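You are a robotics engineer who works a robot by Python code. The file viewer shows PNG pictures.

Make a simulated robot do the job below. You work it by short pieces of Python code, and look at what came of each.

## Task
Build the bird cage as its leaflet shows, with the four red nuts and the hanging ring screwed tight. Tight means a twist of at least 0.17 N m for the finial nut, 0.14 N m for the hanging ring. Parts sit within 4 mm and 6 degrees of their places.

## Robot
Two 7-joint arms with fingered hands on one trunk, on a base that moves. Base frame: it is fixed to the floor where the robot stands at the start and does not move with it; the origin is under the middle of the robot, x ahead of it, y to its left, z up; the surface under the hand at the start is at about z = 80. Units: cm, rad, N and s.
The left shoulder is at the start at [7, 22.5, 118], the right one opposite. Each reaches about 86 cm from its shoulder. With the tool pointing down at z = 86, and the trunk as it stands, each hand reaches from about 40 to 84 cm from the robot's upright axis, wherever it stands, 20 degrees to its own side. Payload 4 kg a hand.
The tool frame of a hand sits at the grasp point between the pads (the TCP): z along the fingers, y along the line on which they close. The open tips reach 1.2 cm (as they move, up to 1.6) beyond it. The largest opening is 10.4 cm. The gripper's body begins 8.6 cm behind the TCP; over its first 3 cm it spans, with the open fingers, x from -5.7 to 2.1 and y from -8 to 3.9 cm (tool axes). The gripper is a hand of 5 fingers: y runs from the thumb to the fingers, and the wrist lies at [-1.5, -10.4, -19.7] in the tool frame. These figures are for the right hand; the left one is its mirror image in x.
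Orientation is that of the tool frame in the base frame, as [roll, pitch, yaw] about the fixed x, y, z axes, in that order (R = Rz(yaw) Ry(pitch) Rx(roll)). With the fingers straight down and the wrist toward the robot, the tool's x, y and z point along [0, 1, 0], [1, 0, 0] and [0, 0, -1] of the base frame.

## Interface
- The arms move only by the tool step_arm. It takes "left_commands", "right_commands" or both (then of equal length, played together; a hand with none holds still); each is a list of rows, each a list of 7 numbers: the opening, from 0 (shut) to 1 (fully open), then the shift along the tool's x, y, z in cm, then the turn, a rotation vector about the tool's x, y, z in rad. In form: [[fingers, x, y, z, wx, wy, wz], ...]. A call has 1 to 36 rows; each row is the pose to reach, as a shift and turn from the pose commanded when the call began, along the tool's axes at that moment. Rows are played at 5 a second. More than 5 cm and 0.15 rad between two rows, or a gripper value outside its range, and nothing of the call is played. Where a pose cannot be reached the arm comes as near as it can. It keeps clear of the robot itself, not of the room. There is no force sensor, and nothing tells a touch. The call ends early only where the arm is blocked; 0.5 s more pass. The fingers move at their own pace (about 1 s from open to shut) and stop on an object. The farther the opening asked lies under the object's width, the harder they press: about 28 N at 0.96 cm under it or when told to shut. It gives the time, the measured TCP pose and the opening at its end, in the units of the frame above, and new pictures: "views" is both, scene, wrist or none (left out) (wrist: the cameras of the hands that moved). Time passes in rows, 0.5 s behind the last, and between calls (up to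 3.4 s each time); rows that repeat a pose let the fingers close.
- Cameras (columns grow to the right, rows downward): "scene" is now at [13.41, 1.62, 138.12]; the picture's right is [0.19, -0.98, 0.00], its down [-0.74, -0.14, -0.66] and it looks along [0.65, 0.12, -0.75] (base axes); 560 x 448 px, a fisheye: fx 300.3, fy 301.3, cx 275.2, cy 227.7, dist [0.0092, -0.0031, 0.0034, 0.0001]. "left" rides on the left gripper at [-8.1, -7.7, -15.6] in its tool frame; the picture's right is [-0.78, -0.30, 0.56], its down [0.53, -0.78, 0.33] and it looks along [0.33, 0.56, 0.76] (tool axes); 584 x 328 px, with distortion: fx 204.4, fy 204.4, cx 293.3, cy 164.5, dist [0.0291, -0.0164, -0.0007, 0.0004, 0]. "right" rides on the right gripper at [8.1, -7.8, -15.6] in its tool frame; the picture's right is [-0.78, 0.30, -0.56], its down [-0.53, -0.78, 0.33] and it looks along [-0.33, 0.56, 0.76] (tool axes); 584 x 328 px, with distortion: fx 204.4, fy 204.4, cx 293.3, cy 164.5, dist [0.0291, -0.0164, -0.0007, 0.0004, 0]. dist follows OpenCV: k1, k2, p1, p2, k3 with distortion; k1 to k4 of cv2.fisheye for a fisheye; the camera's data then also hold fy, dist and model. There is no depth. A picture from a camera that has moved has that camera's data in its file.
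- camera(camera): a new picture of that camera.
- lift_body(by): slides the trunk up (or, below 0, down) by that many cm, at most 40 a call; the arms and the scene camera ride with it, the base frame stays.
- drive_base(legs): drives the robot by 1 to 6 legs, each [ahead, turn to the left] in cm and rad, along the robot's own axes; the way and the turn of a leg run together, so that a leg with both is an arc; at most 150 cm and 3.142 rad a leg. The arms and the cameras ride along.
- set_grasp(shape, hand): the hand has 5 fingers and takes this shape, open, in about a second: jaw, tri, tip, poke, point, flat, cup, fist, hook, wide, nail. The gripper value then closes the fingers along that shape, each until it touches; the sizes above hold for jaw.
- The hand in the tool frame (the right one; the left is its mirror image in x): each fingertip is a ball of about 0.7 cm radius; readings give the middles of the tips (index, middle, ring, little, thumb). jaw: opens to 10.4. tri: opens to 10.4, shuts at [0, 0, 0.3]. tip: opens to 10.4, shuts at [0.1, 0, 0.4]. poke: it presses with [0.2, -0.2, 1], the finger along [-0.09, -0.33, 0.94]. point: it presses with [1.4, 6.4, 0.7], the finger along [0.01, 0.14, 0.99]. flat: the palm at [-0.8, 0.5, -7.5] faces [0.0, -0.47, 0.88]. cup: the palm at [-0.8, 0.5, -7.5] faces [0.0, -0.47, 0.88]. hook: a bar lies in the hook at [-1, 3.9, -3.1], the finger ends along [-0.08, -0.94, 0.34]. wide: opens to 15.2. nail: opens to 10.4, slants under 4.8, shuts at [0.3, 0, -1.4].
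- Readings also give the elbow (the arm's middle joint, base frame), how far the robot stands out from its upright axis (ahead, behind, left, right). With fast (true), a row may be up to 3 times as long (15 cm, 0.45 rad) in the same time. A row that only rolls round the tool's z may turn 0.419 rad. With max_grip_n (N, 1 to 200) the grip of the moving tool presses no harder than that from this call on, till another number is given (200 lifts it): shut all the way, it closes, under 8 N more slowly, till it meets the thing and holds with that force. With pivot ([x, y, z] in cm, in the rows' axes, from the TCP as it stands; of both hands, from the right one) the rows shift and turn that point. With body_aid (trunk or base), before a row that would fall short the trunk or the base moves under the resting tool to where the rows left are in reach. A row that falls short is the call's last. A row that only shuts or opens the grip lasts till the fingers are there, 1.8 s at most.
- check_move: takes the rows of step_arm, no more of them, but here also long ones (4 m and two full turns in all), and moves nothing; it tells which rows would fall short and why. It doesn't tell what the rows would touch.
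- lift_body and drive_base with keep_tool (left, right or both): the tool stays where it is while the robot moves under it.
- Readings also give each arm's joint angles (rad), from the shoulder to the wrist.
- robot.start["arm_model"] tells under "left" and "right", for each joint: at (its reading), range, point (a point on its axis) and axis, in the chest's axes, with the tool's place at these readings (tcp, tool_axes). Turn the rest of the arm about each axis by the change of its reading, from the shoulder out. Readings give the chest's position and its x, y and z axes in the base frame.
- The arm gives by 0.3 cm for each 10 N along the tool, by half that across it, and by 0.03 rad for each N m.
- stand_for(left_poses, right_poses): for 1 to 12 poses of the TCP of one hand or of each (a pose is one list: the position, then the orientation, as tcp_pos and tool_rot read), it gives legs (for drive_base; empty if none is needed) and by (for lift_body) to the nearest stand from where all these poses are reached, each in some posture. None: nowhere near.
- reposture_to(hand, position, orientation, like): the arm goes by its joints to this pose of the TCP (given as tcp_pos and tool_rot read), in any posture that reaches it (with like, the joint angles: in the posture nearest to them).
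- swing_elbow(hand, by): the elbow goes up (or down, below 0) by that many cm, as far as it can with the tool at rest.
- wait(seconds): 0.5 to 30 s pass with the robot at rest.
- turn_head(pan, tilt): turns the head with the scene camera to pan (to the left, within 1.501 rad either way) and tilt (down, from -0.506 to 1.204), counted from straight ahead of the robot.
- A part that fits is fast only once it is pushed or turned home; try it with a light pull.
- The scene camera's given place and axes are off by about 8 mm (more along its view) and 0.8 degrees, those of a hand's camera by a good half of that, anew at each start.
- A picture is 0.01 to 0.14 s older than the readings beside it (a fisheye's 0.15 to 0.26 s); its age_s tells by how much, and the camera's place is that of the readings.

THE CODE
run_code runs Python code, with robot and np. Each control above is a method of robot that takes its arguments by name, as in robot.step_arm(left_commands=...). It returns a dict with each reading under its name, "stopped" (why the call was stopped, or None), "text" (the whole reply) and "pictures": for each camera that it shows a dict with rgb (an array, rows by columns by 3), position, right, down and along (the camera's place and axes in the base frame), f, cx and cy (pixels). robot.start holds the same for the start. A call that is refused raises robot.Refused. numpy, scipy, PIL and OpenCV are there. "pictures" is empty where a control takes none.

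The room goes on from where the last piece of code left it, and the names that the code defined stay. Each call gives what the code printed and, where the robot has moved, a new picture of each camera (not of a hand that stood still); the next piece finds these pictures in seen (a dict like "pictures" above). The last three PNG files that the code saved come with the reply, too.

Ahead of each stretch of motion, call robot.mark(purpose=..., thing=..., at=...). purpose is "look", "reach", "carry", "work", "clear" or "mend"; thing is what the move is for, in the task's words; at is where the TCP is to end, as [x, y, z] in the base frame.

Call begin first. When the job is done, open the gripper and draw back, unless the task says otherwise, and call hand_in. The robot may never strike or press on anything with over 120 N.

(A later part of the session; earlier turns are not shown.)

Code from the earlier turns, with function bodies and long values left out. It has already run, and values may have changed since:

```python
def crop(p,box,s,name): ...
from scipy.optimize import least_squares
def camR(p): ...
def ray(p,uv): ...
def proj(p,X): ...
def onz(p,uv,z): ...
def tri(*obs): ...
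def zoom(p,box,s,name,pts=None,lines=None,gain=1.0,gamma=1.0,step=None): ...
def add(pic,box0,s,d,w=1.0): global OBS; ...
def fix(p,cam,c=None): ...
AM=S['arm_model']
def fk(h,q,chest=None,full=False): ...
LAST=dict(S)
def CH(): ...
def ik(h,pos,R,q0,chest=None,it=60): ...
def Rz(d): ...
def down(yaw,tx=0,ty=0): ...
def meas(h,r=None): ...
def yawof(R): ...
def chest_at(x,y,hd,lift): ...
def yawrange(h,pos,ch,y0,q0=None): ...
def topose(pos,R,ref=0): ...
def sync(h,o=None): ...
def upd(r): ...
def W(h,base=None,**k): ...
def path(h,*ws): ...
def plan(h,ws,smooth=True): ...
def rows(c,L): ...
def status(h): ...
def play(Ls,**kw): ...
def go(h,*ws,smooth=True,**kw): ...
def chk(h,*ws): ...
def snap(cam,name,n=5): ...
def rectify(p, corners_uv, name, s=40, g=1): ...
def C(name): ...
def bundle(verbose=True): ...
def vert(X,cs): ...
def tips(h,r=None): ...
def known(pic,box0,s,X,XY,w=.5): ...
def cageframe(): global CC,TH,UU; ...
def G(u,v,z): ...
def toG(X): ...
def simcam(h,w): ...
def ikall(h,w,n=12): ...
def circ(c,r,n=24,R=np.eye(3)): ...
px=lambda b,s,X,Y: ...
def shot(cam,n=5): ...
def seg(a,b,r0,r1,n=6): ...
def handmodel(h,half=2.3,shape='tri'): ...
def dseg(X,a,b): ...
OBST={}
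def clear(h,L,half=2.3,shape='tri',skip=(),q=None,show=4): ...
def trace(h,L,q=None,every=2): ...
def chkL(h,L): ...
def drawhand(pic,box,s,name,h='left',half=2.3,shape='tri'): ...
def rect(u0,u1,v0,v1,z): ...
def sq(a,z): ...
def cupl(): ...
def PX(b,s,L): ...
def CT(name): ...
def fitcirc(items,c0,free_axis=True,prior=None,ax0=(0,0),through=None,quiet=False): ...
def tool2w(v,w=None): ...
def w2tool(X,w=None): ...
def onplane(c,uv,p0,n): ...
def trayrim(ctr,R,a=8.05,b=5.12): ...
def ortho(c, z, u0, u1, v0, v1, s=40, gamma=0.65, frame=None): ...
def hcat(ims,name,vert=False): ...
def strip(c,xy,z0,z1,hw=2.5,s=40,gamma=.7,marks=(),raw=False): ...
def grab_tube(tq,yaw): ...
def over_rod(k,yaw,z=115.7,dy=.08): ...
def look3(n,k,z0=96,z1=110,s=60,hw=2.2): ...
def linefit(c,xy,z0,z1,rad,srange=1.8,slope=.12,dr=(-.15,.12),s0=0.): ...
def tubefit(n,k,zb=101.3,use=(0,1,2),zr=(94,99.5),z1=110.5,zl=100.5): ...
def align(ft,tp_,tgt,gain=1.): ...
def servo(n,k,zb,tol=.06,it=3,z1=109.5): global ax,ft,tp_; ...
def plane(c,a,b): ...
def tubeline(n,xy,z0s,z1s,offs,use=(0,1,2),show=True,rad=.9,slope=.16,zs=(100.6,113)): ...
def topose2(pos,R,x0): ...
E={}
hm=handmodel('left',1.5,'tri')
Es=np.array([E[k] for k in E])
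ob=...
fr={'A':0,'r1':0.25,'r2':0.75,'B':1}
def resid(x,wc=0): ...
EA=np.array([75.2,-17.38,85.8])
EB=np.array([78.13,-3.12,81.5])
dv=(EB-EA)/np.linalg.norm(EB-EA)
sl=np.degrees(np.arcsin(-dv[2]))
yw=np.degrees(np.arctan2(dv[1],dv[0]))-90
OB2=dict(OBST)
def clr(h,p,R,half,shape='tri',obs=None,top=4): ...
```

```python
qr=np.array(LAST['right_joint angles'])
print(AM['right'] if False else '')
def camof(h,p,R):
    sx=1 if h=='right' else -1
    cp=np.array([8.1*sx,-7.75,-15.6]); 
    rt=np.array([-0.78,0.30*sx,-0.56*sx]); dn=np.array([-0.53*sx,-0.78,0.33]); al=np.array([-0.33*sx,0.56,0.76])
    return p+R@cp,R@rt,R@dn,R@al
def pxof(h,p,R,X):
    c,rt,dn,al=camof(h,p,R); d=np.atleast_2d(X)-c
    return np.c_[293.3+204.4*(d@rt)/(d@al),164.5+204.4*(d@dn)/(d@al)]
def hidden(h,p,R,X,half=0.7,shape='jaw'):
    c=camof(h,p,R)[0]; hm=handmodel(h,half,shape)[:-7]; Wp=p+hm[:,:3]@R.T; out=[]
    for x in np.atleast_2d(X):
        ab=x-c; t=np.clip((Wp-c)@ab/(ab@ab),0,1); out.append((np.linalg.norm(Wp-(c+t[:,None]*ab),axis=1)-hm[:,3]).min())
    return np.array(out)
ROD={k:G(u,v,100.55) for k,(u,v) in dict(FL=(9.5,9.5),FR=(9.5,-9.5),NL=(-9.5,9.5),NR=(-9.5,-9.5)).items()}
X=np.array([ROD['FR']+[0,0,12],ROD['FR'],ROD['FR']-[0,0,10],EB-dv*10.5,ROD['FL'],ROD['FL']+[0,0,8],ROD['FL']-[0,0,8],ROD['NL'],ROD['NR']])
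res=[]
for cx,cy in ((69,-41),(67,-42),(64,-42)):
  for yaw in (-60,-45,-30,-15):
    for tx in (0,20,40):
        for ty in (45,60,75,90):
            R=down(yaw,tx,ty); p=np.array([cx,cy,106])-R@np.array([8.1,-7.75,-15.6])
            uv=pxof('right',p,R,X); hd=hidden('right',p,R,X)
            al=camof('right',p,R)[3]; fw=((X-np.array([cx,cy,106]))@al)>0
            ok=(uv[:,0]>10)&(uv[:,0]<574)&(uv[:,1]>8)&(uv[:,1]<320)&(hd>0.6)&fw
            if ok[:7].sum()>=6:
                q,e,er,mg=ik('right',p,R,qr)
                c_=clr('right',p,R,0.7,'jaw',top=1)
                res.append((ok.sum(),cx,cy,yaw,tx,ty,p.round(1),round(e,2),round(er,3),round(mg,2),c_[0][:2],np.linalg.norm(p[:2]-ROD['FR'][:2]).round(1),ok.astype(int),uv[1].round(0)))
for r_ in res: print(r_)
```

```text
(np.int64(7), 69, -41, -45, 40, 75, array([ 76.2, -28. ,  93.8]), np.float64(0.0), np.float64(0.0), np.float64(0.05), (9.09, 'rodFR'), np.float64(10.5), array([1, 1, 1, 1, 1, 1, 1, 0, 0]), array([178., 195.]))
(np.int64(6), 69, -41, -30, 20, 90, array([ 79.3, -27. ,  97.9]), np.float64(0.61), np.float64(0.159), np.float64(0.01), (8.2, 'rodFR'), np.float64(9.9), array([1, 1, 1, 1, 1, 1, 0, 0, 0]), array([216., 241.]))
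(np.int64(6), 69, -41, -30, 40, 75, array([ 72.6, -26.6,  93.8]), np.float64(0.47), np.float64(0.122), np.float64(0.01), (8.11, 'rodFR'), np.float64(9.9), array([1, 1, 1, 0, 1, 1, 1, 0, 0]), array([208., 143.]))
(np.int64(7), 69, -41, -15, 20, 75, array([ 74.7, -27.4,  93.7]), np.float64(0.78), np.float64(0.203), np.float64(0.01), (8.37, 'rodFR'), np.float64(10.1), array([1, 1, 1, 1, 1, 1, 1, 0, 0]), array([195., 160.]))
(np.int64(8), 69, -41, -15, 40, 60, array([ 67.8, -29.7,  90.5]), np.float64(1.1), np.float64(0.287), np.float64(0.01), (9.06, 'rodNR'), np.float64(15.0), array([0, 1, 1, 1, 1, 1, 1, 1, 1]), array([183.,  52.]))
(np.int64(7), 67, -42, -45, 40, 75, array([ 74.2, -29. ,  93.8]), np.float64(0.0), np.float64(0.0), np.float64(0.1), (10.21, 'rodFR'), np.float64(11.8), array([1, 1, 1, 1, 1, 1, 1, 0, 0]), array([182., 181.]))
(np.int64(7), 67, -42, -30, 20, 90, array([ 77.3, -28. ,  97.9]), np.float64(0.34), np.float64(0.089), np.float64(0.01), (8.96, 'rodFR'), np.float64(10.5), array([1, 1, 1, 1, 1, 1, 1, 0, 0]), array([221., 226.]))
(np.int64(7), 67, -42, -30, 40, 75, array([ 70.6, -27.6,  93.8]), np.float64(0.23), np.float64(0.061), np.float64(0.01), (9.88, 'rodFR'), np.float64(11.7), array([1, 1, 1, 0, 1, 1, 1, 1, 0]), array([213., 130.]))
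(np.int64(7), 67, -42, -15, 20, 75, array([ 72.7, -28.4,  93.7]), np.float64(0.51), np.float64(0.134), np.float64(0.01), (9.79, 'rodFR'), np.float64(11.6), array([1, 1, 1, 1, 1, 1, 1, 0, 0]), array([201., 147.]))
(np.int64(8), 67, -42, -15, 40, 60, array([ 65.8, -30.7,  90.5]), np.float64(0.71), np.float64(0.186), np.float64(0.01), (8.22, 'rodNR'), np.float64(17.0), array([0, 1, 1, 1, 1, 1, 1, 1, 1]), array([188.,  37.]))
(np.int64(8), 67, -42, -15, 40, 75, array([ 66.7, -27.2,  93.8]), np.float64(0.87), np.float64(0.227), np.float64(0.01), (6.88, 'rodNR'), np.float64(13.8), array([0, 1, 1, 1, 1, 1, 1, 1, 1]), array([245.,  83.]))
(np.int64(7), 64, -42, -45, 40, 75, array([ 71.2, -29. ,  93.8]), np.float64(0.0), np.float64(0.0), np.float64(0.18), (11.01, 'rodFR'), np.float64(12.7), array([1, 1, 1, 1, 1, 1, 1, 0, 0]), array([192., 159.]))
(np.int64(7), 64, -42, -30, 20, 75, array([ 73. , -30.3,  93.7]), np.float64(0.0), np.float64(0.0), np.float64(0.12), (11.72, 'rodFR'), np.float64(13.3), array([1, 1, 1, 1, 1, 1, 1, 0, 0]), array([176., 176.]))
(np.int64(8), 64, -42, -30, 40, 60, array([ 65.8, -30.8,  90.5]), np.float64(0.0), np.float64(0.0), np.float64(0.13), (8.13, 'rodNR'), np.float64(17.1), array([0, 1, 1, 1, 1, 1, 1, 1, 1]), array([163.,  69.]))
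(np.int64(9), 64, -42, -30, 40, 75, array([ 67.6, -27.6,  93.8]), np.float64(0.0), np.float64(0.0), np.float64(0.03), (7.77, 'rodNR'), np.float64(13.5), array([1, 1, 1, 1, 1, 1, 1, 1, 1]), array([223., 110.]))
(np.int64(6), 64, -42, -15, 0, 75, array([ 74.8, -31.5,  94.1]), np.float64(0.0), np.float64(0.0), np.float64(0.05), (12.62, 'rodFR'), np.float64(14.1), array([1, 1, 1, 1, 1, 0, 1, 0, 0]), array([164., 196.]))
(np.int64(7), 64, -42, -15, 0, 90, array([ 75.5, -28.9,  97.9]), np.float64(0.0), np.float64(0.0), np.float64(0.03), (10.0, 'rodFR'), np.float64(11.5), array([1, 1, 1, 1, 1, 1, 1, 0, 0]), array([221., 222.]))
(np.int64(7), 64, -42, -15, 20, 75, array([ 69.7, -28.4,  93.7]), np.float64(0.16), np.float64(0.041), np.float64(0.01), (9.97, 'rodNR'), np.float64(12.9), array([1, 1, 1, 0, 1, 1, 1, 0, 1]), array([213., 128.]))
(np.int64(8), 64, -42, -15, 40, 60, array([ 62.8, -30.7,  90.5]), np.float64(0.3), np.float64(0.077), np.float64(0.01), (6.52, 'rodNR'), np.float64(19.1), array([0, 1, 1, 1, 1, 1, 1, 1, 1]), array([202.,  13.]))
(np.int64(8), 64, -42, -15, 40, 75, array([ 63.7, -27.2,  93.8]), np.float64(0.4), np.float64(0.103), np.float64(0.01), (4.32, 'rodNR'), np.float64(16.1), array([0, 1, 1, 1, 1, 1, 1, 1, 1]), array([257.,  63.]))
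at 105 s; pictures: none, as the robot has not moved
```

```python
RP2=dict(p=[71.0,-30,94.5],yaw=-45,tx=38,ty=74)
Lr=plan('right',[dict(p=[73.5,-26,104.5],tx=26,ty=80,v=3,w=6),dict(RP2,v=3,w=6)])
print(len(Lr)); clear('right',Lr,0.7,'jaw'); trace('right',Lr)
sG=10.3; pg=EB-dv*sG; TYg=-9
Rg=down(yw,0,TYg); pg=pg-Rg[:,2]*0.15
pre=pg-Rg[:,2]*4.5
print(pg,pre)
Ll=plan('left',[dict(p=[77,-8,101],yaw=-35,ty=-4,v=2,w=7),dict(p=pre-Rg[:,2]*4,yaw=yw,ty=TYg,o=0.28,v=2.5,w=7),dict(p=pre,v=2),dict(p=pg,v=1.5)])
print(len(Ll)); clear('left',Ll,1.45,'tri'); trace('left',Ll)
```

```text
9
ik err 0.0 margin 0.2 q [ 0.77  0.52 -0.66  1.17 -1.2   0.87 -2.81] elbow [ 27.51 -46.51  98.7 ] [('rodFR', 2.1, 0, (-3.0, 1.0, 0.0)), ('rodNR', 6.4, 0, (-2.0, -6.0, -14.0)), ('railv-1', 12.3, 8, (-3.0, 1.0, 0.0)), ('railu1', 15.0, 8, (-3.0, 1.0, 0.0))]
0 [ 75.37 -19.12 105.78 -41.92] [ 0.93  0.51 -0.97  1.53 -1.96  0.32 -1.78] 0.0 [ 30.64 -46.66 101.86]
2 [ 74.18 -23.5  104.97 -41.92] [ 0.99  0.62 -1.03  1.48 -1.39  0.34 -2.27] 0.0 [ 29.07 -49.52 104.2 ]
4 [ 72.88 -27.   102.   -42.69] [ 0.88  0.61 -0.86  1.39 -1.22  0.56 -2.55] 0.0 [ 27.72 -48.97 101.9 ]
6 [ 71.62 -29.    97.   -44.23] [ 0.8   0.56 -0.74  1.25 -1.18  0.75 -2.74] 0.0 [ 27.36 -47.57  99.77]
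8 [ 71.  -30.   94.5 -45. ] [ 0.77  0.52 -0.66  1.17 -1.2   0.87 -2.81] 0.0 [ 27.51 -46.51  98.7 ]
[ 76.15 -12.77  84.57] [ 76.29 -12.08  89.01]
19
ik err 0.0 margin 0.69 q [ 1.21  0.5  -1.48  1.47  0.69 -1.06  1.31] elbow [ 56.04  22.62 108.06] [('railu1', 0.3, 18, (0.0, -1.0, 0.0)), ('rodFR', 2.5, 18, (-1.0, 1.0, 0.0)), ('railv-1', 2.6, 18, (-1.0, 1.0, 0.0)), ('leaf', 2.8, 18, (5.0, 3.0, -4.0))]
0 [ 80.39  -2.19 106.81 -83.44] [ 1.6   0.65 -1.34  1.08  1.9  -1.31 -0.74] 0.0 [ 56.79  26.95 119.74]
2 [ 79.62  -3.5  105.5  -72.5 ] [ 1.57  0.69 -1.35  1.23  1.78 -1.2  -0.45] 0.0 [ 56.4   28.21 119.  ]
4 [ 78.75  -5.   104.   -60.  ] [ 1.56  0.71 -1.39  1.37  1.62 -1.1  -0.09] 0.0 [ 56.14  28.96 118.59]
6 [ 77.88  -6.5  102.5  -47.5 ] [ 1.55  0.71 -1.43  1.48  1.43 -1.06  0.28] 0.0 [ 56.15  28.93 118.34]
8 [ 77.07  -8.03 100.69 -35.1 ] [ 1.53  0.69 -1.47  1.56  1.23 -1.08  0.65] 0.0 [ 56.43  28.11 117.79]
10 [ 76.71  -9.74  96.98 -23.31] [ 1.47  0.64 -1.49  1.58  1.04 -1.1   0.98] 0.0 [ 56.81  26.55 115.86]
12 [ 76.44 -11.33  92.97 -13.07] [ 1.38  0.58 -1.5   1.57  0.87 -1.14  1.25] 0.0 [ 56.98  24.67 113.38]
14 [ 76.29 -12.06  89.13 -11.61] [ 1.31  0.54 -1.5   1.53  0.79 -1.11  1.3 ] 0.0 [ 56.72  23.71 111.1 ]
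16 [ 76.19 -12.54  86.05 -11.61] [ 1.24  0.51 -1.5   1.49  0.73 -1.07  1.31] 0.0 [ 56.34  23.   109.19]
18 [ 76.15 -12.77  84.57 -11.61] [ 1.21  0.5  -1.48  1.47  0.69 -1.06  1.31] 0.0 [ 56.04  22.62 108.06]
at 105 s; pictures: none, as the robot has not moved
```

```python
Ll=plan('left',[dict(p=[77,-8,101],yaw=-35,ty=-4,v=2.2,w=7),dict(p=pre-Rg[:,2]*4,yaw=yw,ty=TYg,o=0.28,v=2.5,w=7),dict(p=pre,v=2)])
robot.mark(purpose='mend',thing='fallen bamboo tube',at=list(map(float,pg)))
play({'left':Ll,'right':Lr})
snap('scene','sc45'); snap('left','l45'); snap('right','r45')
print(tips('left'))
ln=[np.array([EA,EB])]
zoom(CT('l45'),(200,110,440,300),4.5,'a.png',pts=None)
zoom(C('r45'),(100,100,300,300),5,'b.png')
zoom(C('sc45'),(220,150,350,260),8,'c.png')
Es=np.array([EA+(EB-EA)*f for f in (0,.25,.75,1)])
for c_ in (CT('l45'),C('l45'),C('r45'),C('sc45')): print(proj(c_,Es).round(1).tolist())
```

```text
left t 108.2 cmd [ 76.29 -12.08  89.01 -11.61   0.    -9.     0.28] | err [-0.02  0.12  0.1 ] rot [-0.06 -0.02 -0.  ] open 3.09 q [ 1.44  0.54 -1.7   1.54  0.86 -1.02  1.4 ] elb [57.48, 23.37, 114.46]
right t 108.2 cmd [ 71.   -30.    94.5  -45.    38.    74.     0.12] | err [ 0.02 -0.27  0.07] rot [0.06 0.1  0.15] open 1.08 q [ 0.81  0.57 -0.77  1.17 -1.09  0.82 -2.84] elb [27.63, -47.73, 99.86]
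[[ 78.22 -13.26  88.85]
 [ 78.62 -11.65  88.58]
 [ 76.23  -8.46  94.24]
 [ 76.39  -7.33  94.58]
 [ 74.07 -11.56  88.83]]
[[356.4, 188.0], [327.0, 206.5], [279.7, 236.5], [260.2, 248.9]]
[[358.0, 188.0], [328.3, 206.6], [280.6, 236.8], [261.1, 249.2]]
[[272.1, 216.0], [263.5, 217.3], [250.1, 219.4], [244.8, 220.2]]
[[308.6, 214.8], [293.6, 216.8], [264.5, 220.8], [250.5, 222.7]]
at 108 s; pictures: scene, right, left, a.png, b.png, c.png
```

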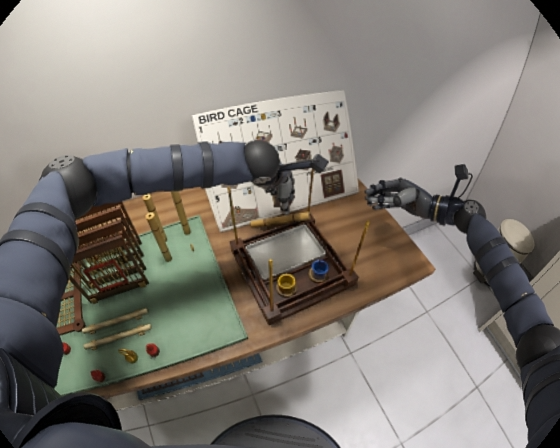

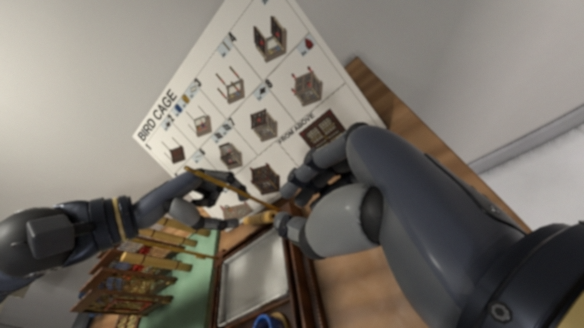

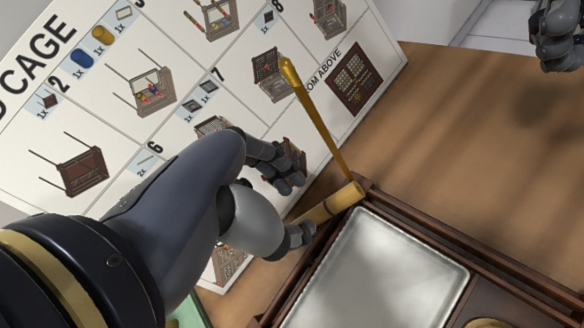

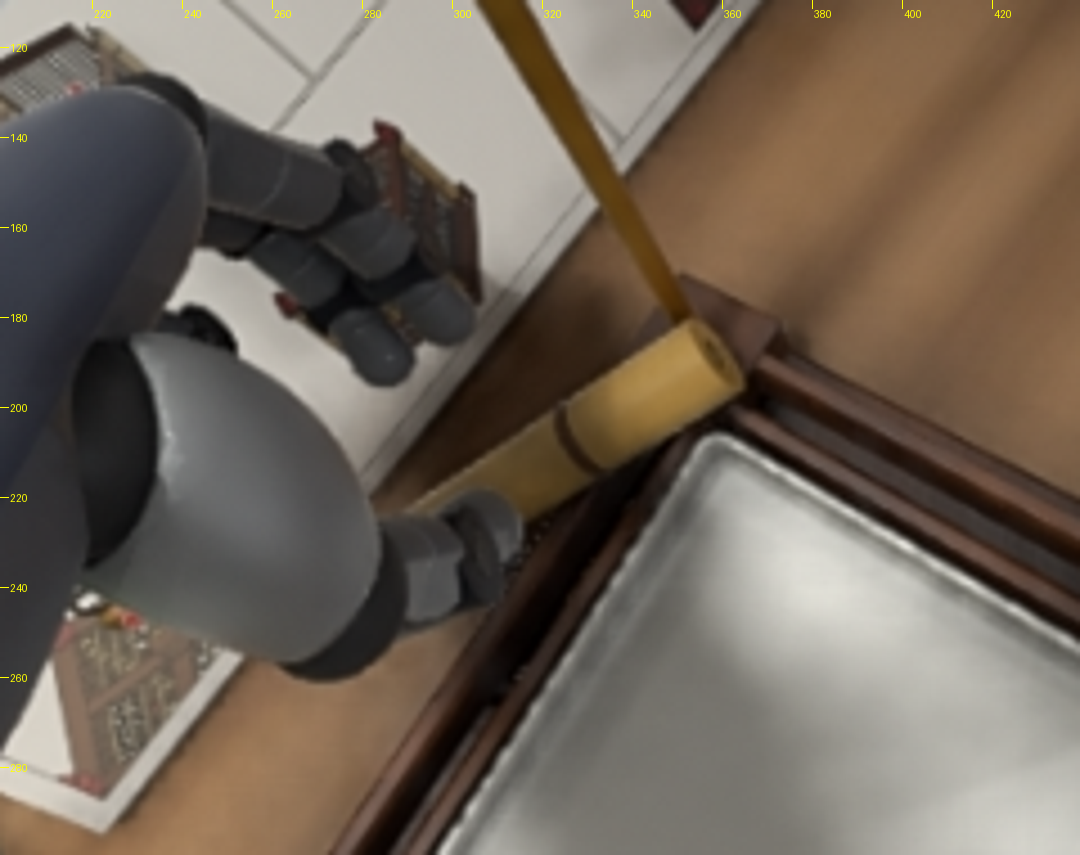

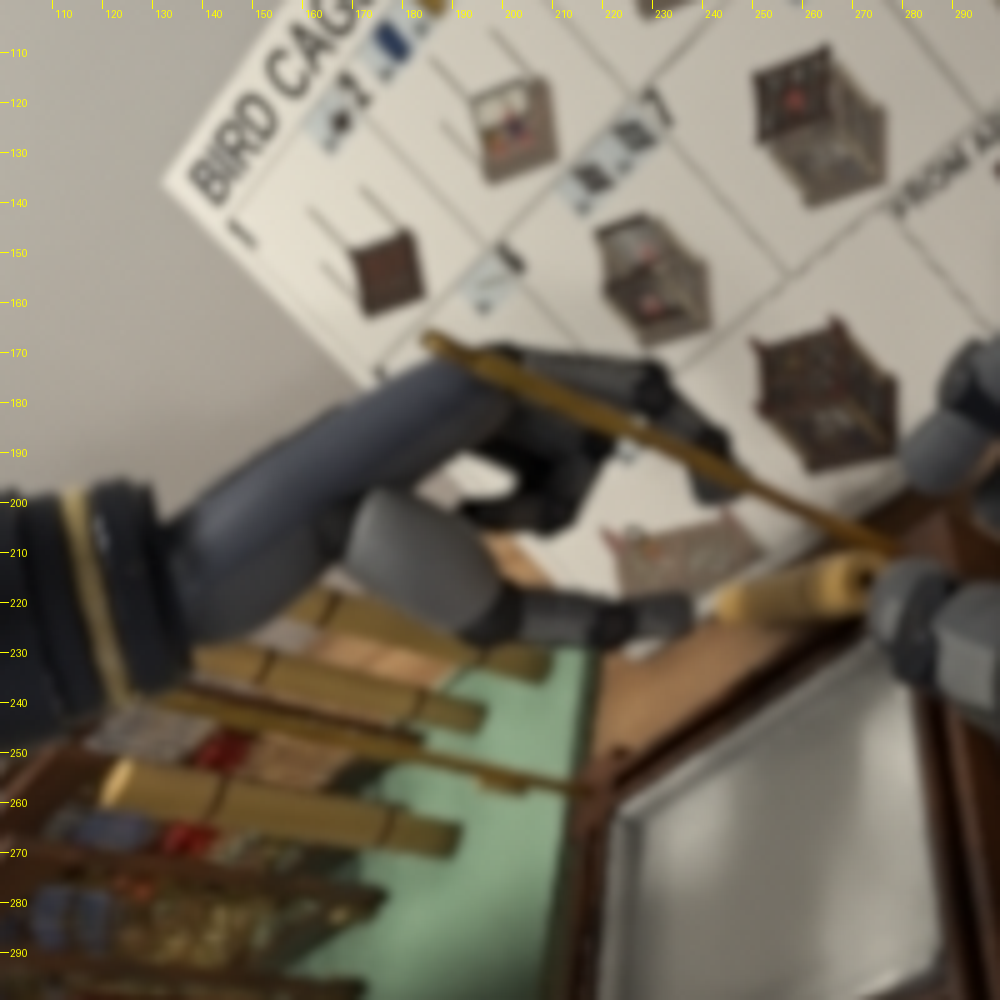

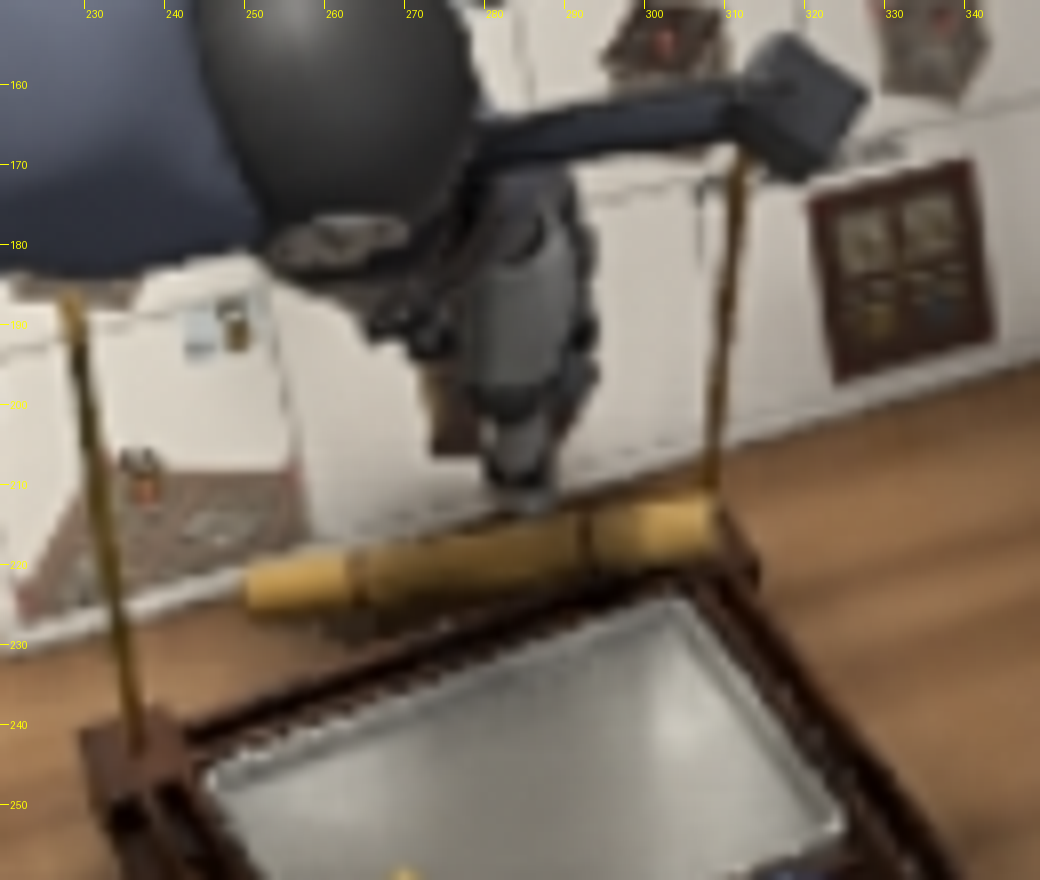

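```python
zoom(CT('l45'),(310,172,375,222),16,'a.png',gamma=0.8)
for nm_,cf in (('CT',CT),('C',C)):
    for k,(X,Y) in dict(A=(716,356),r1=(580,437)).items():
        r_=tri((cf('l45'),px((200,110),4.5,X,Y)),(cf('l43'),px((330,125),9,*ob['l44'][2][k])))
        r2_=tri((cf('l45'),px((200,110),4.5,X,Y)),(cf('l43'),px((330,125),9,*ob['l44'][2][k])),(C('r44'),px((310,240),9,*ob['r44'][2][k])),(C('sc44'),px((235,195),12,*ob['sc44'][2][k])))
        print(nm_,k,r_,r2_)
print(EA,EA+(EB-EA)*.25)
```

```text
CT A (array([ 75.21, -17.55,  85.33]), [array([-0.1, -0.3]), array([0.1, 0. ])]) (array([ 75.17, -17.39,  85.74]), [array([-1.9, -0.3]), array([-0. , -0.3]), array([1.2, 1. ]), array([-0.1, -0.1])])
CT r1 (array([ 76.01, -13.91,  84.35]), [array([-0.1, -0.4]), array([0.2, 0. ])]) (array([ 75.91, -13.74,  84.72]), [array([-1.8,  0.5]), array([ 0.5, -0.2]), array([ 1.1, -0.1]), array([ 0.2, -0.2])])
C A (array([ 75.14, -17.4 ,  85.89]), [array([-0.2, -0.6]), array([0.3, 0. ])]) (array([ 75.16, -17.39,  85.86]), [array([-0.4, -0.6]), array([0.3, 0.2]), array([0.7, 0.8]), array([-0. , -0.4])])
C r1 (array([ 75.95, -13.86,  84.83]), [array([-0.2, -0.6]), array([0.4, 0. ])]) (array([ 75.89, -13.76,  84.85]), [array([-0.6,  0.4]), array([0.9, 0.2]), array([ 0.8, -0.3]), array([ 0.2, -0.6])])
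[ 75.2  -17.38  85.8 ] [ 75.93 -13.81  84.72]
at 108 s; pictures: a.png
```

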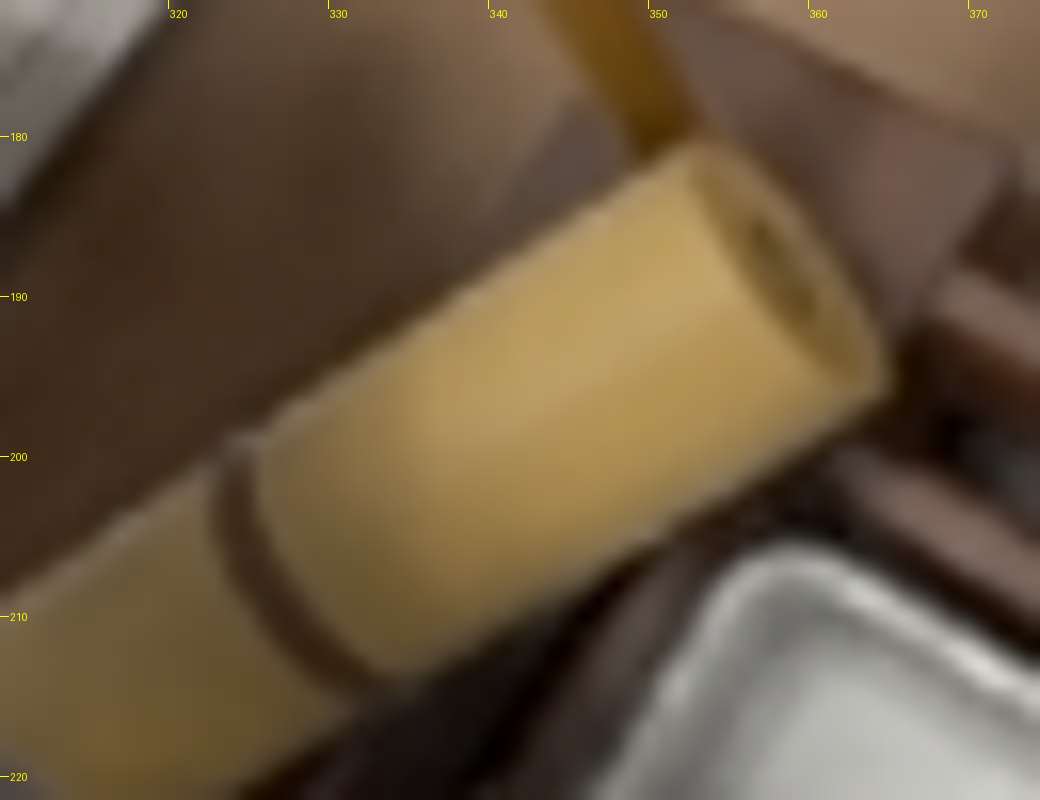

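```python
pg=np.array([76.15,-12.85,84.35])
go('left',dict(p=pg,v=1.5))
snap('scene','sc46'); snap('left','l46'); snap('right','r46')
print(tips('left'))
zoom(CT('l46'),(250,150,380,250),8,'a.png',gamma=0.8)
zoom(C('r46'),(220,180,300,250),12,'b.png',gamma=0.8)
```

```text
left t 109.8 cmd [ 76.15 -12.85  84.35 -11.61   0.    -9.     0.28] | err [-0.01  0.07  0.33] rot [-0.06 -0.02 -0.  ] open 3.14 q [ 1.36  0.5  -1.71  1.47  0.78 -0.97  1.43] elb [57.04, 22.36, 111.98]
[[ 78.09 -14.08  84.42]
 [ 78.49 -12.47  84.15]
 [ 76.1   -9.28  89.81]
 [ 76.26  -8.15  90.15]
 [ 73.94 -12.38  84.4 ]]
at 110 s; pictures: scene, left, a.png, b.png
```

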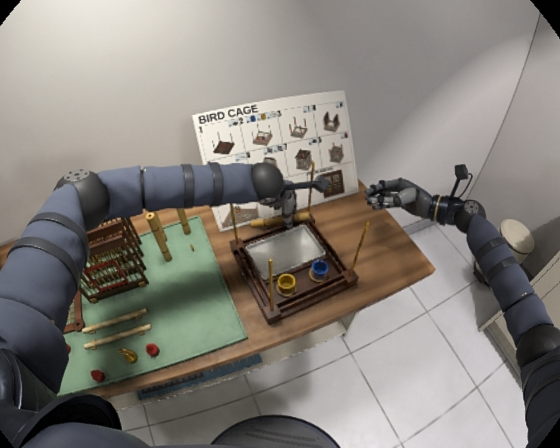

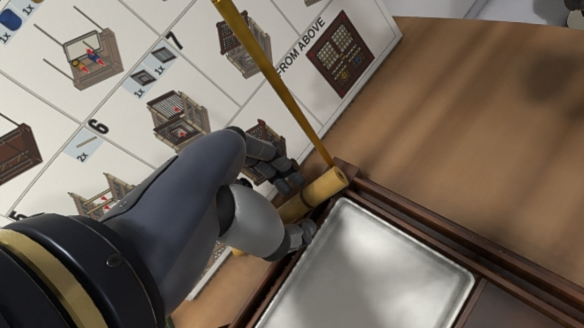

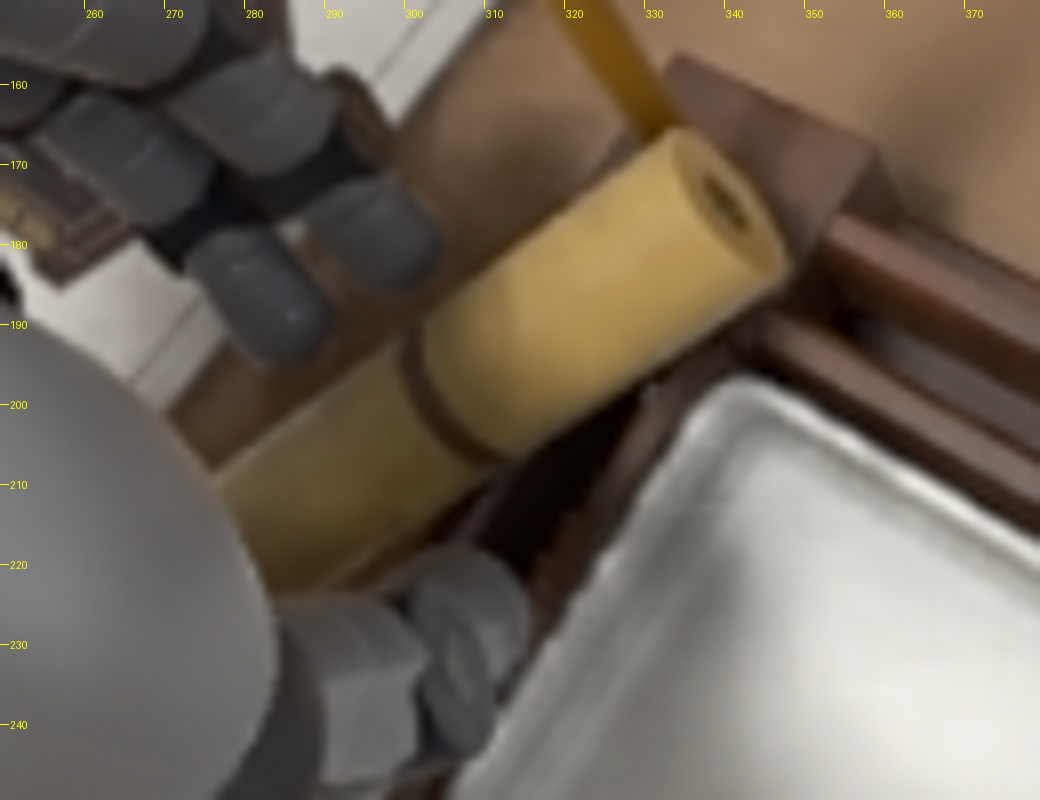

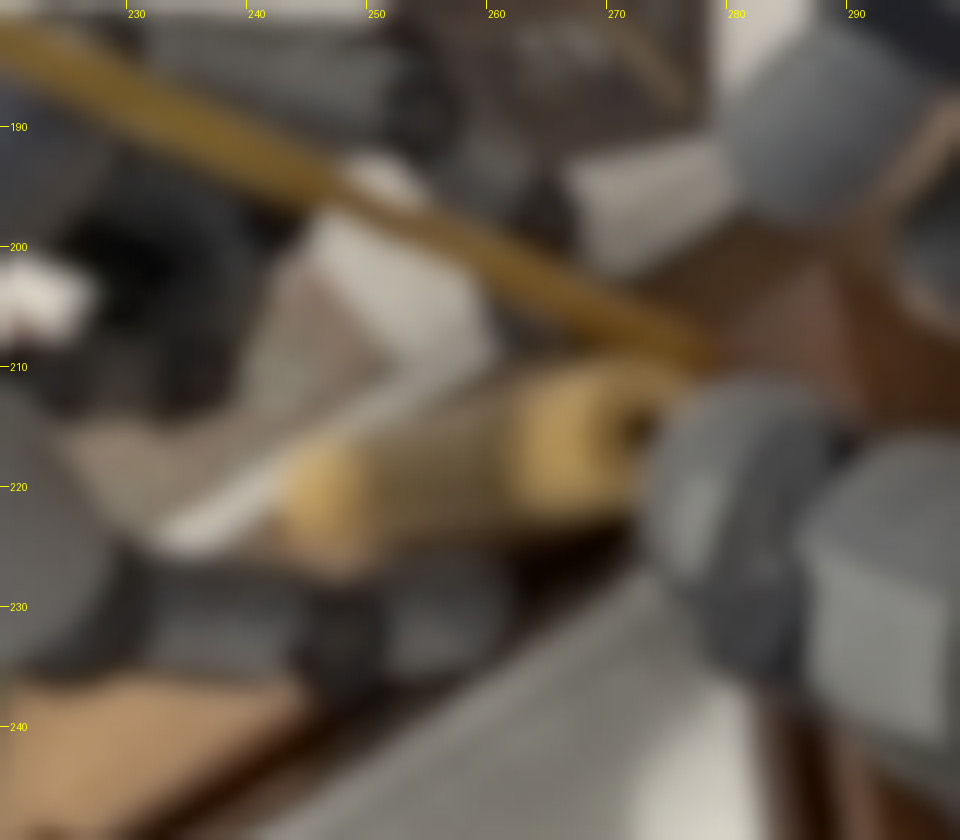

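```python
robot.mark(purpose='mend',thing='fallen bamboo tube',at=[76.15,-12.85,84.65])
go('left',dict(z=84.65,o=0.2,v=1),dict(o=0.09),max_grip_n=10)
snap('scene','sc47'); snap('left','l47'); snap('right','r47')
print(LAST['left_fingertips'])
zoom(CT('l47'),(250,150,380,250),8,'a.png',gamma=0.8)
zoom(C('r47'),(220,180,300,250),12,'b.png',gamma=0.8)
```

```text
left t 111.1 cmd [ 76.15 -12.85  84.65 -11.61   0.    -9.     0.09] | err [ 0.02 -0.01  0.12] rot [-0.06 -0.02 -0.  ] open 1.47 q [ 1.36  0.5  -1.71  1.47  0.78 -0.97  1.43] elb [57.08, 22.58, 111.97]
[[-0.87, 1.36, 0.42], [0.87, 1.3, 0.3], [2.37, -0.69, -5.98], [3.53, -0.78, -6.41], [0.01, -1.27, 0.19]]
at 111 s; pictures: scene, left, a.png, b.png
```

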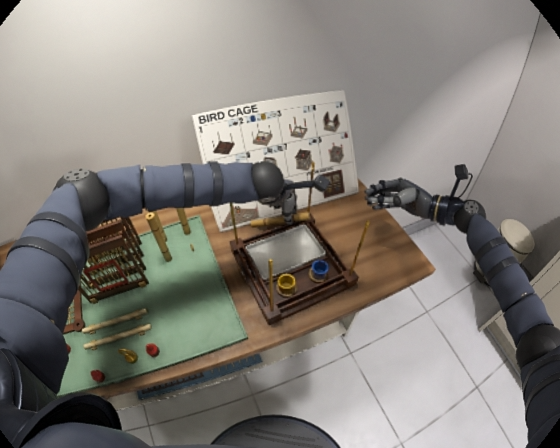

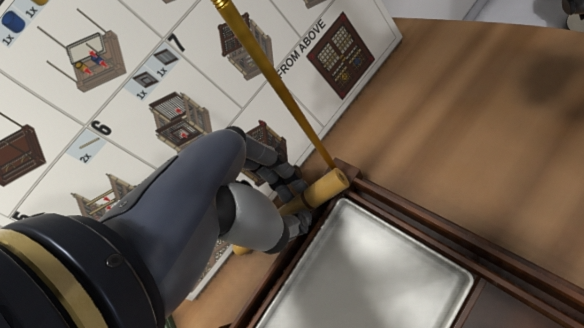

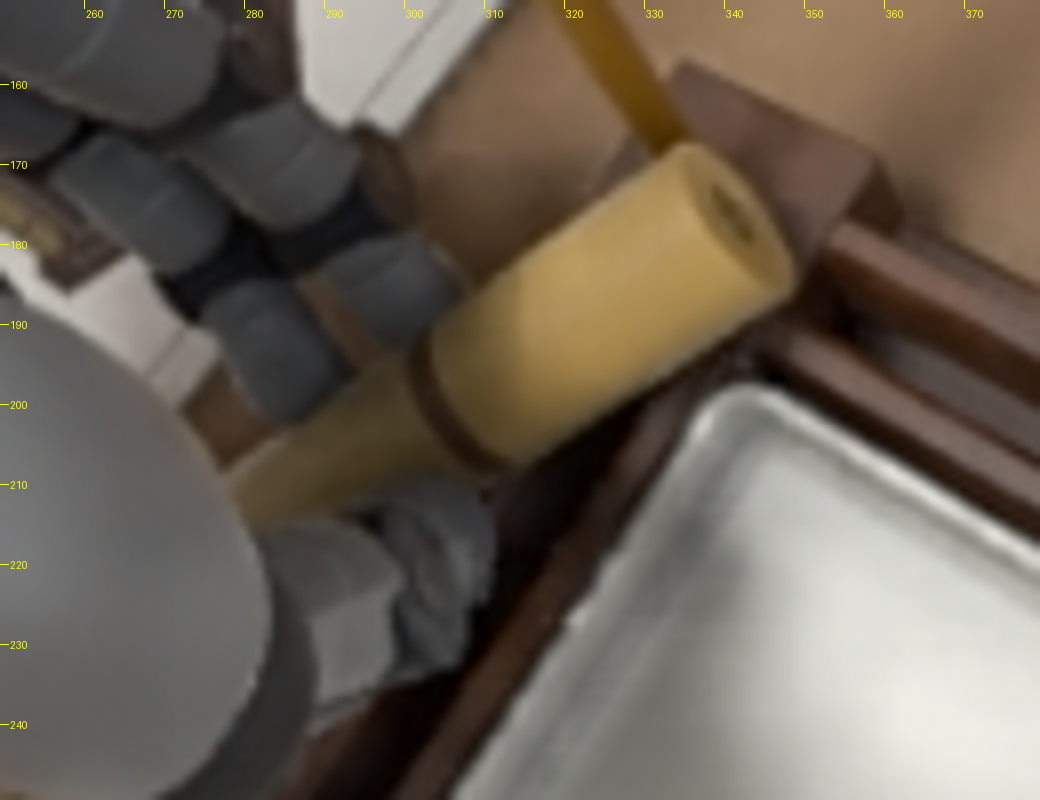

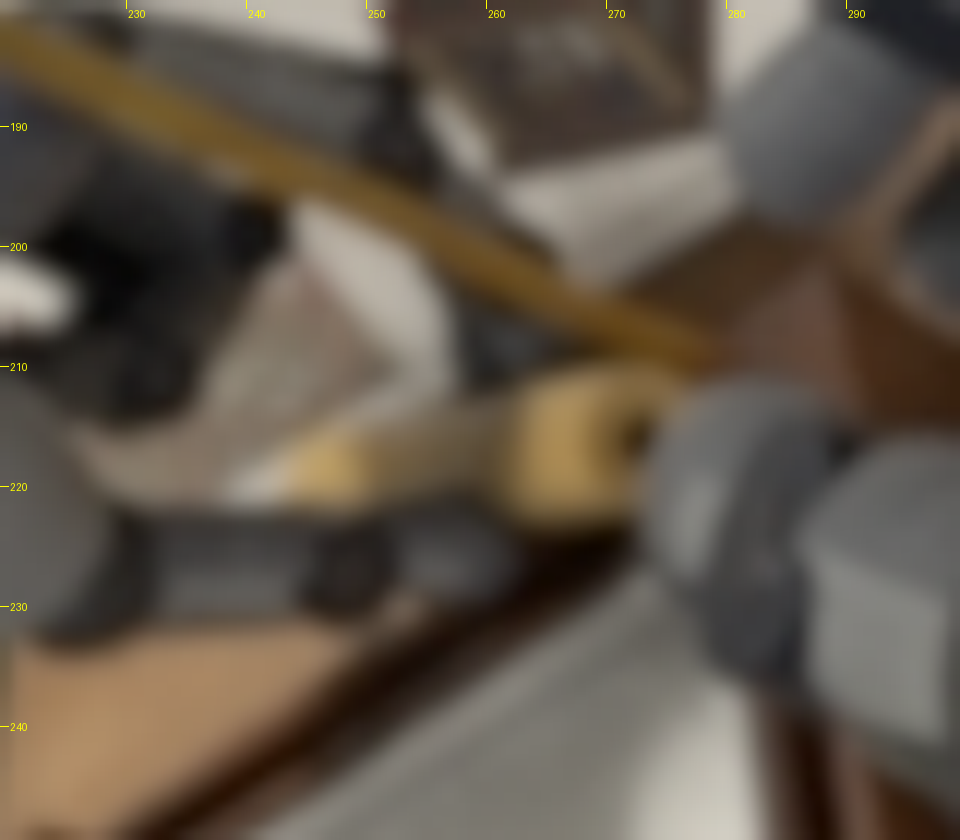

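```python
L=plan('left',[dict(p=[75.9,-12.2,87.5],v=1),dict(p=[75.2,-11,96],ty=-18,yaw=-6,v=2.2,w=5),dict(p=[75.5,-12.5,109],ty=-62,yaw=7,v=2.2,w=6),dict(p=[76.5,-16.8,113.3],ty=-82.5,yaw=12,v=1.5,w=5)])
print(len(L)); clear('left',L,1.3,'tri'); trace('left',L)
# tube clearance
def tubeclear(L,a,b,r=0.9,skip=()):
    out={}
    for i,w in enumerate(L):
        R=down(*w[3:6]); Q=np.array([w[:3]+R@(np.array(a)+(np.array(b)-np.array(a))*t) for t in np.linspace(0,1,16)])
        for k,(A,B,rr) in OBST.items():
            if k.split('_')[0] in skip: continue
            ab=B-A; t=np.clip((Q-A)@ab/(ab@ab),0,1); d=(np.linalg.norm(Q-(A+t[:,None]*ab),axis=1)-rr-r).min()
            kk=k.split('_')[0]
            if kk not in out or d<out[kk][0]: out[kk]=(round(float(d),1),i)
    print(sorted(out.items(),key=lambda x:x[1])[:5])
ta=np.array([-4.9,0,-0.5]);tb=np.array([10.2,0,1.5])
tubeclear(L,ta,tb); tubeclear(L[4:],ta,tb)
L2=[np.r_[76.6,-17.5,z,12,0,-82.5,0.09] for z in np.linspace(113,93.8,12)]
clear('left',list(L)+L2,1.3,'tri',skip=('rodFR','railu1'))
```

```text
22
ik err 0.0 margin 0.6 q [ 0.83  0.53 -0.72  1.88  0.26 -0.79  2.14] elbow [ 51.32  25.71 100.09] [('railu1', 0.6, 0, (0.0, -1.0, 0.0)), ('rodFR', 2.5, 0, (-1.0, 1.0, 0.0)), ('railv-1', 2.8, 0, (-1.0, 1.0, 0.0)), ('leaf', 3.0, 0, (5.0, 3.0, -4.0))]
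0 [ 76.13 -12.8   84.89 -11.61] [ 1.34  0.5  -1.68  1.47  0.77 -0.99  1.41] 0.0 [ 57.1   22.33 111.58]
2 [ 75.98 -12.42  86.55 -11.61] [ 1.34  0.52 -1.62  1.51  0.78 -1.03  1.38] 0.0 [ 56.98  23.1  111.6 ]
4 [ 75.73 -11.9   89.62 -10.21] [ 1.35  0.57 -1.55  1.58  0.8  -1.08  1.38] 0.0 [ 56.81  24.53 112.15]
6 [ 75.38 -11.3   93.88  -7.4 ] [ 1.36  0.63 -1.47  1.66  0.84 -1.13  1.42] 0.0 [ 56.51  26.4  113.04]
8 [ 75.24 -11.19  97.62  -4.38] [ 1.36  0.69 -1.39  1.73  0.87 -1.11  1.49] 0.0 [ 55.94  28.32 113.24]
10 [ 75.31 -11.56 100.88  -1.12] [ 1.31  0.75 -1.3   1.78  0.85 -1.03  1.61] 0.0 [ 55.08  30.21 112.52]
12 [ 75.39 -11.94 104.12   2.12] [ 1.25  0.79 -1.2   1.84  0.8  -0.95  1.75] 0.0 [ 54.2   31.63 111.48]
14 [ 75.46 -12.31 107.38   5.38] [ 1.17  0.81 -1.1   1.89  0.7  -0.88  1.91] 0.0 [ 53.38  32.44 109.94]
16 [ 75.7  -13.36 109.86   8.  ] [ 1.07  0.77 -0.99  1.91  0.56 -0.84  2.05] 0.0 [ 52.91  31.74 107.57]
18 [ 76.1  -15.08 111.58  10.  ] [ 0.96  0.68 -0.88  1.9   0.41 -0.81  2.14] 0.0 [ 52.53  29.49 104.39]
20 [ 76.45 -16.59 113.08  11.75] [ 0.86  0.56 -0.76  1.88  0.28 -0.79  2.17] 0.0 [ 51.68  26.52 101.01]
21 [ 76.5 -16.8 113.3  12. ] [ 0.83  0.53 -0.72  1.88  0.26 -0.79  2.14] 0.0 [ 51.32  25.71 100.09]
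[('leaf', (0.1, 0)), ('rodFR', (0.2, 0)), ('railu1', (0.9, 0)), ('railv-1', (2.1, 0)), ('rodFL', (5.1, 8))]
[('rodFR', (0.7, 0)), ('leaf', (2.6, 0)), ('railu1', (4.7, 0)), ('rodFL', (5.1, 4)), ('railv1', (6.8, 0))]
ik err 0.0 margin 0.6 q [ 0.39  0.29 -0.52  1.6   0.11 -0.35  1.82] elbow [40.86 21.55 89.74] [('rodFL', 2.2, 30, (2.0, -8.0, -16.0)), ('railv-1', 2.8, 0, (-1.0, 1.0, 0.0)), ('leaf', 3.0, 0, (5.0, 3.0, -4.0)), ('w1', 4.4, 19, 'arm')]
at 111 s; pictures: none, as the robot has not moved
```

```python
robot.mark(purpose='carry',thing='bamboo tube',at=[76.5,-16.8,113.3])
go('left',dict(p=[75.8,-12.0,87.5],v=1),dict(p=[75.3,-11.2,91],v=1.8))
snap('left','l48'); snap('right','r48')
print(LAST['left_fingertips'])
zoom(CT('l48'),(200,130,380,280),6,'a.png',gamma=0.8)
```

```text
left t 113.0 cmd [ 75.3  -11.2   91.   -11.61   0.    -9.     0.09] | err [0.08 0.04 0.09] rot [-0.06 -0.02 -0.  ] open 1.34 q [ 1.48  0.58 -1.67  1.62  0.88 -1.07  1.4 ] elb [57.53, 24.84, 115.15]
[[-0.78, 1.3, 0.41], [0.85, 1.19, 0.29], [2.53, -0.47, -6.55], [3.74, -0.61, -7.08], [0.01, -1.27, 0.19]]
at 113 s; pictures: scene, left, a.png
```

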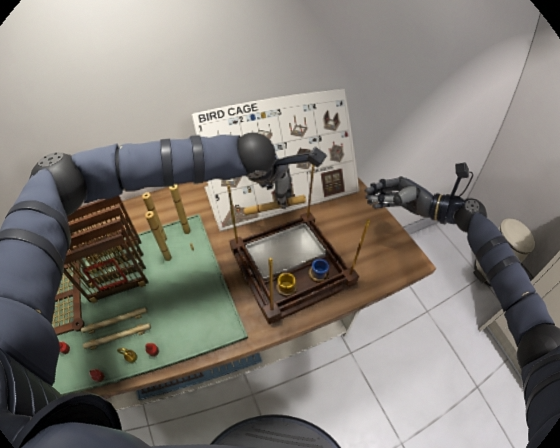

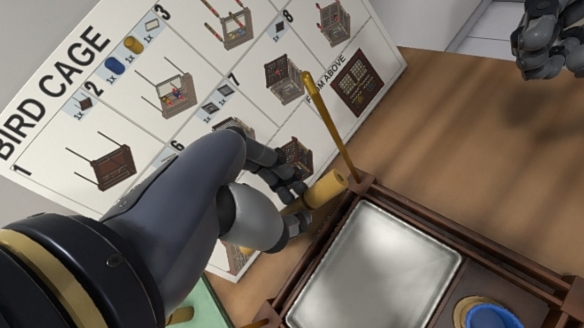

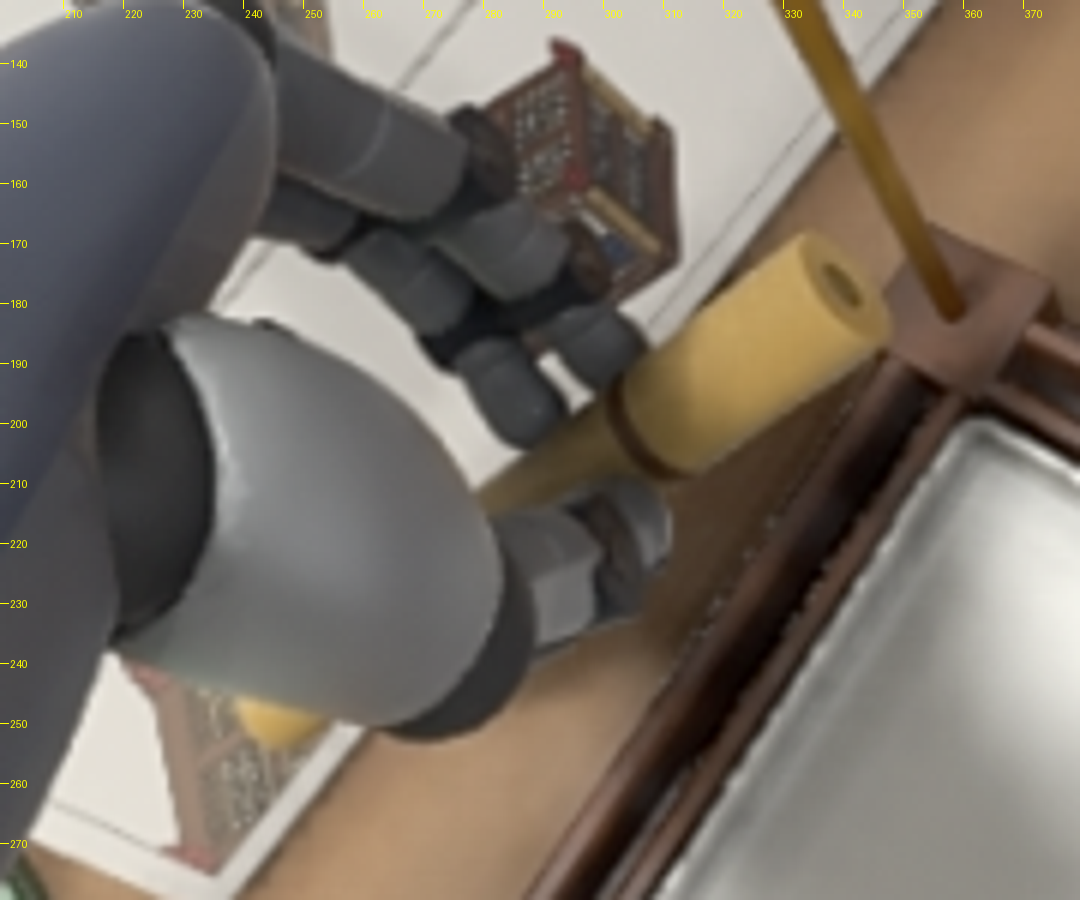

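```python
L=plan('left',[dict(p=[75.2,-11,96],ty=-20,yaw=-5,v=2.2,w=5),dict(p=[75.5,-12.5,109],ty=-62,yaw=10,v=2.4,w=6),dict(p=[76.3,-16.6,112.8],ty=-80,yaw=17,v=1.6,w=5)])
tubeclear(L,ta,np.array([10.1,0,2.2]))
play({'left':L})
snap('scene','sc49');snap('left','l49'); snap('right','r49')
print(LAST['left_fingertips'])
zoom(CT('l49'),(200,130,380,280),6,'a.png',gamma=0.8)
zoom(C('r49'),(50,70,250,230),5,'b.png',gamma=0.8)
zoom(C('sc49'),(260,80,360,220),7,'c.png',gamma=0.8)
```

```text
[('rodFR', (0.8, 15)), ('leaf', (3.4, 0)), ('rodFL', (5.1, 3)), ('railu1', (5.8, 0)), ('railv1', (7.0, 0))]
left t 116.7 cmd [ 76.3  -16.6  112.8   17.     0.   -80.     0.09] | err [0.13 0.11 0.05] rot [-0.19  0.26  0.19] open 1.34 q [ 1.15  0.69 -1.16  1.92  0.13 -0.89  2.62] elb [54.59, 29.03, 108.19]
[[-0.83, 1.13, 0.4], [0.85, 1.19, 0.29], [2.53, -0.47, -6.55], [3.74, -0.61, -7.08], [0.01, -1.27, 0.19]]
at 117 s; pictures: scene, left, a.png, b.png, c.png
```

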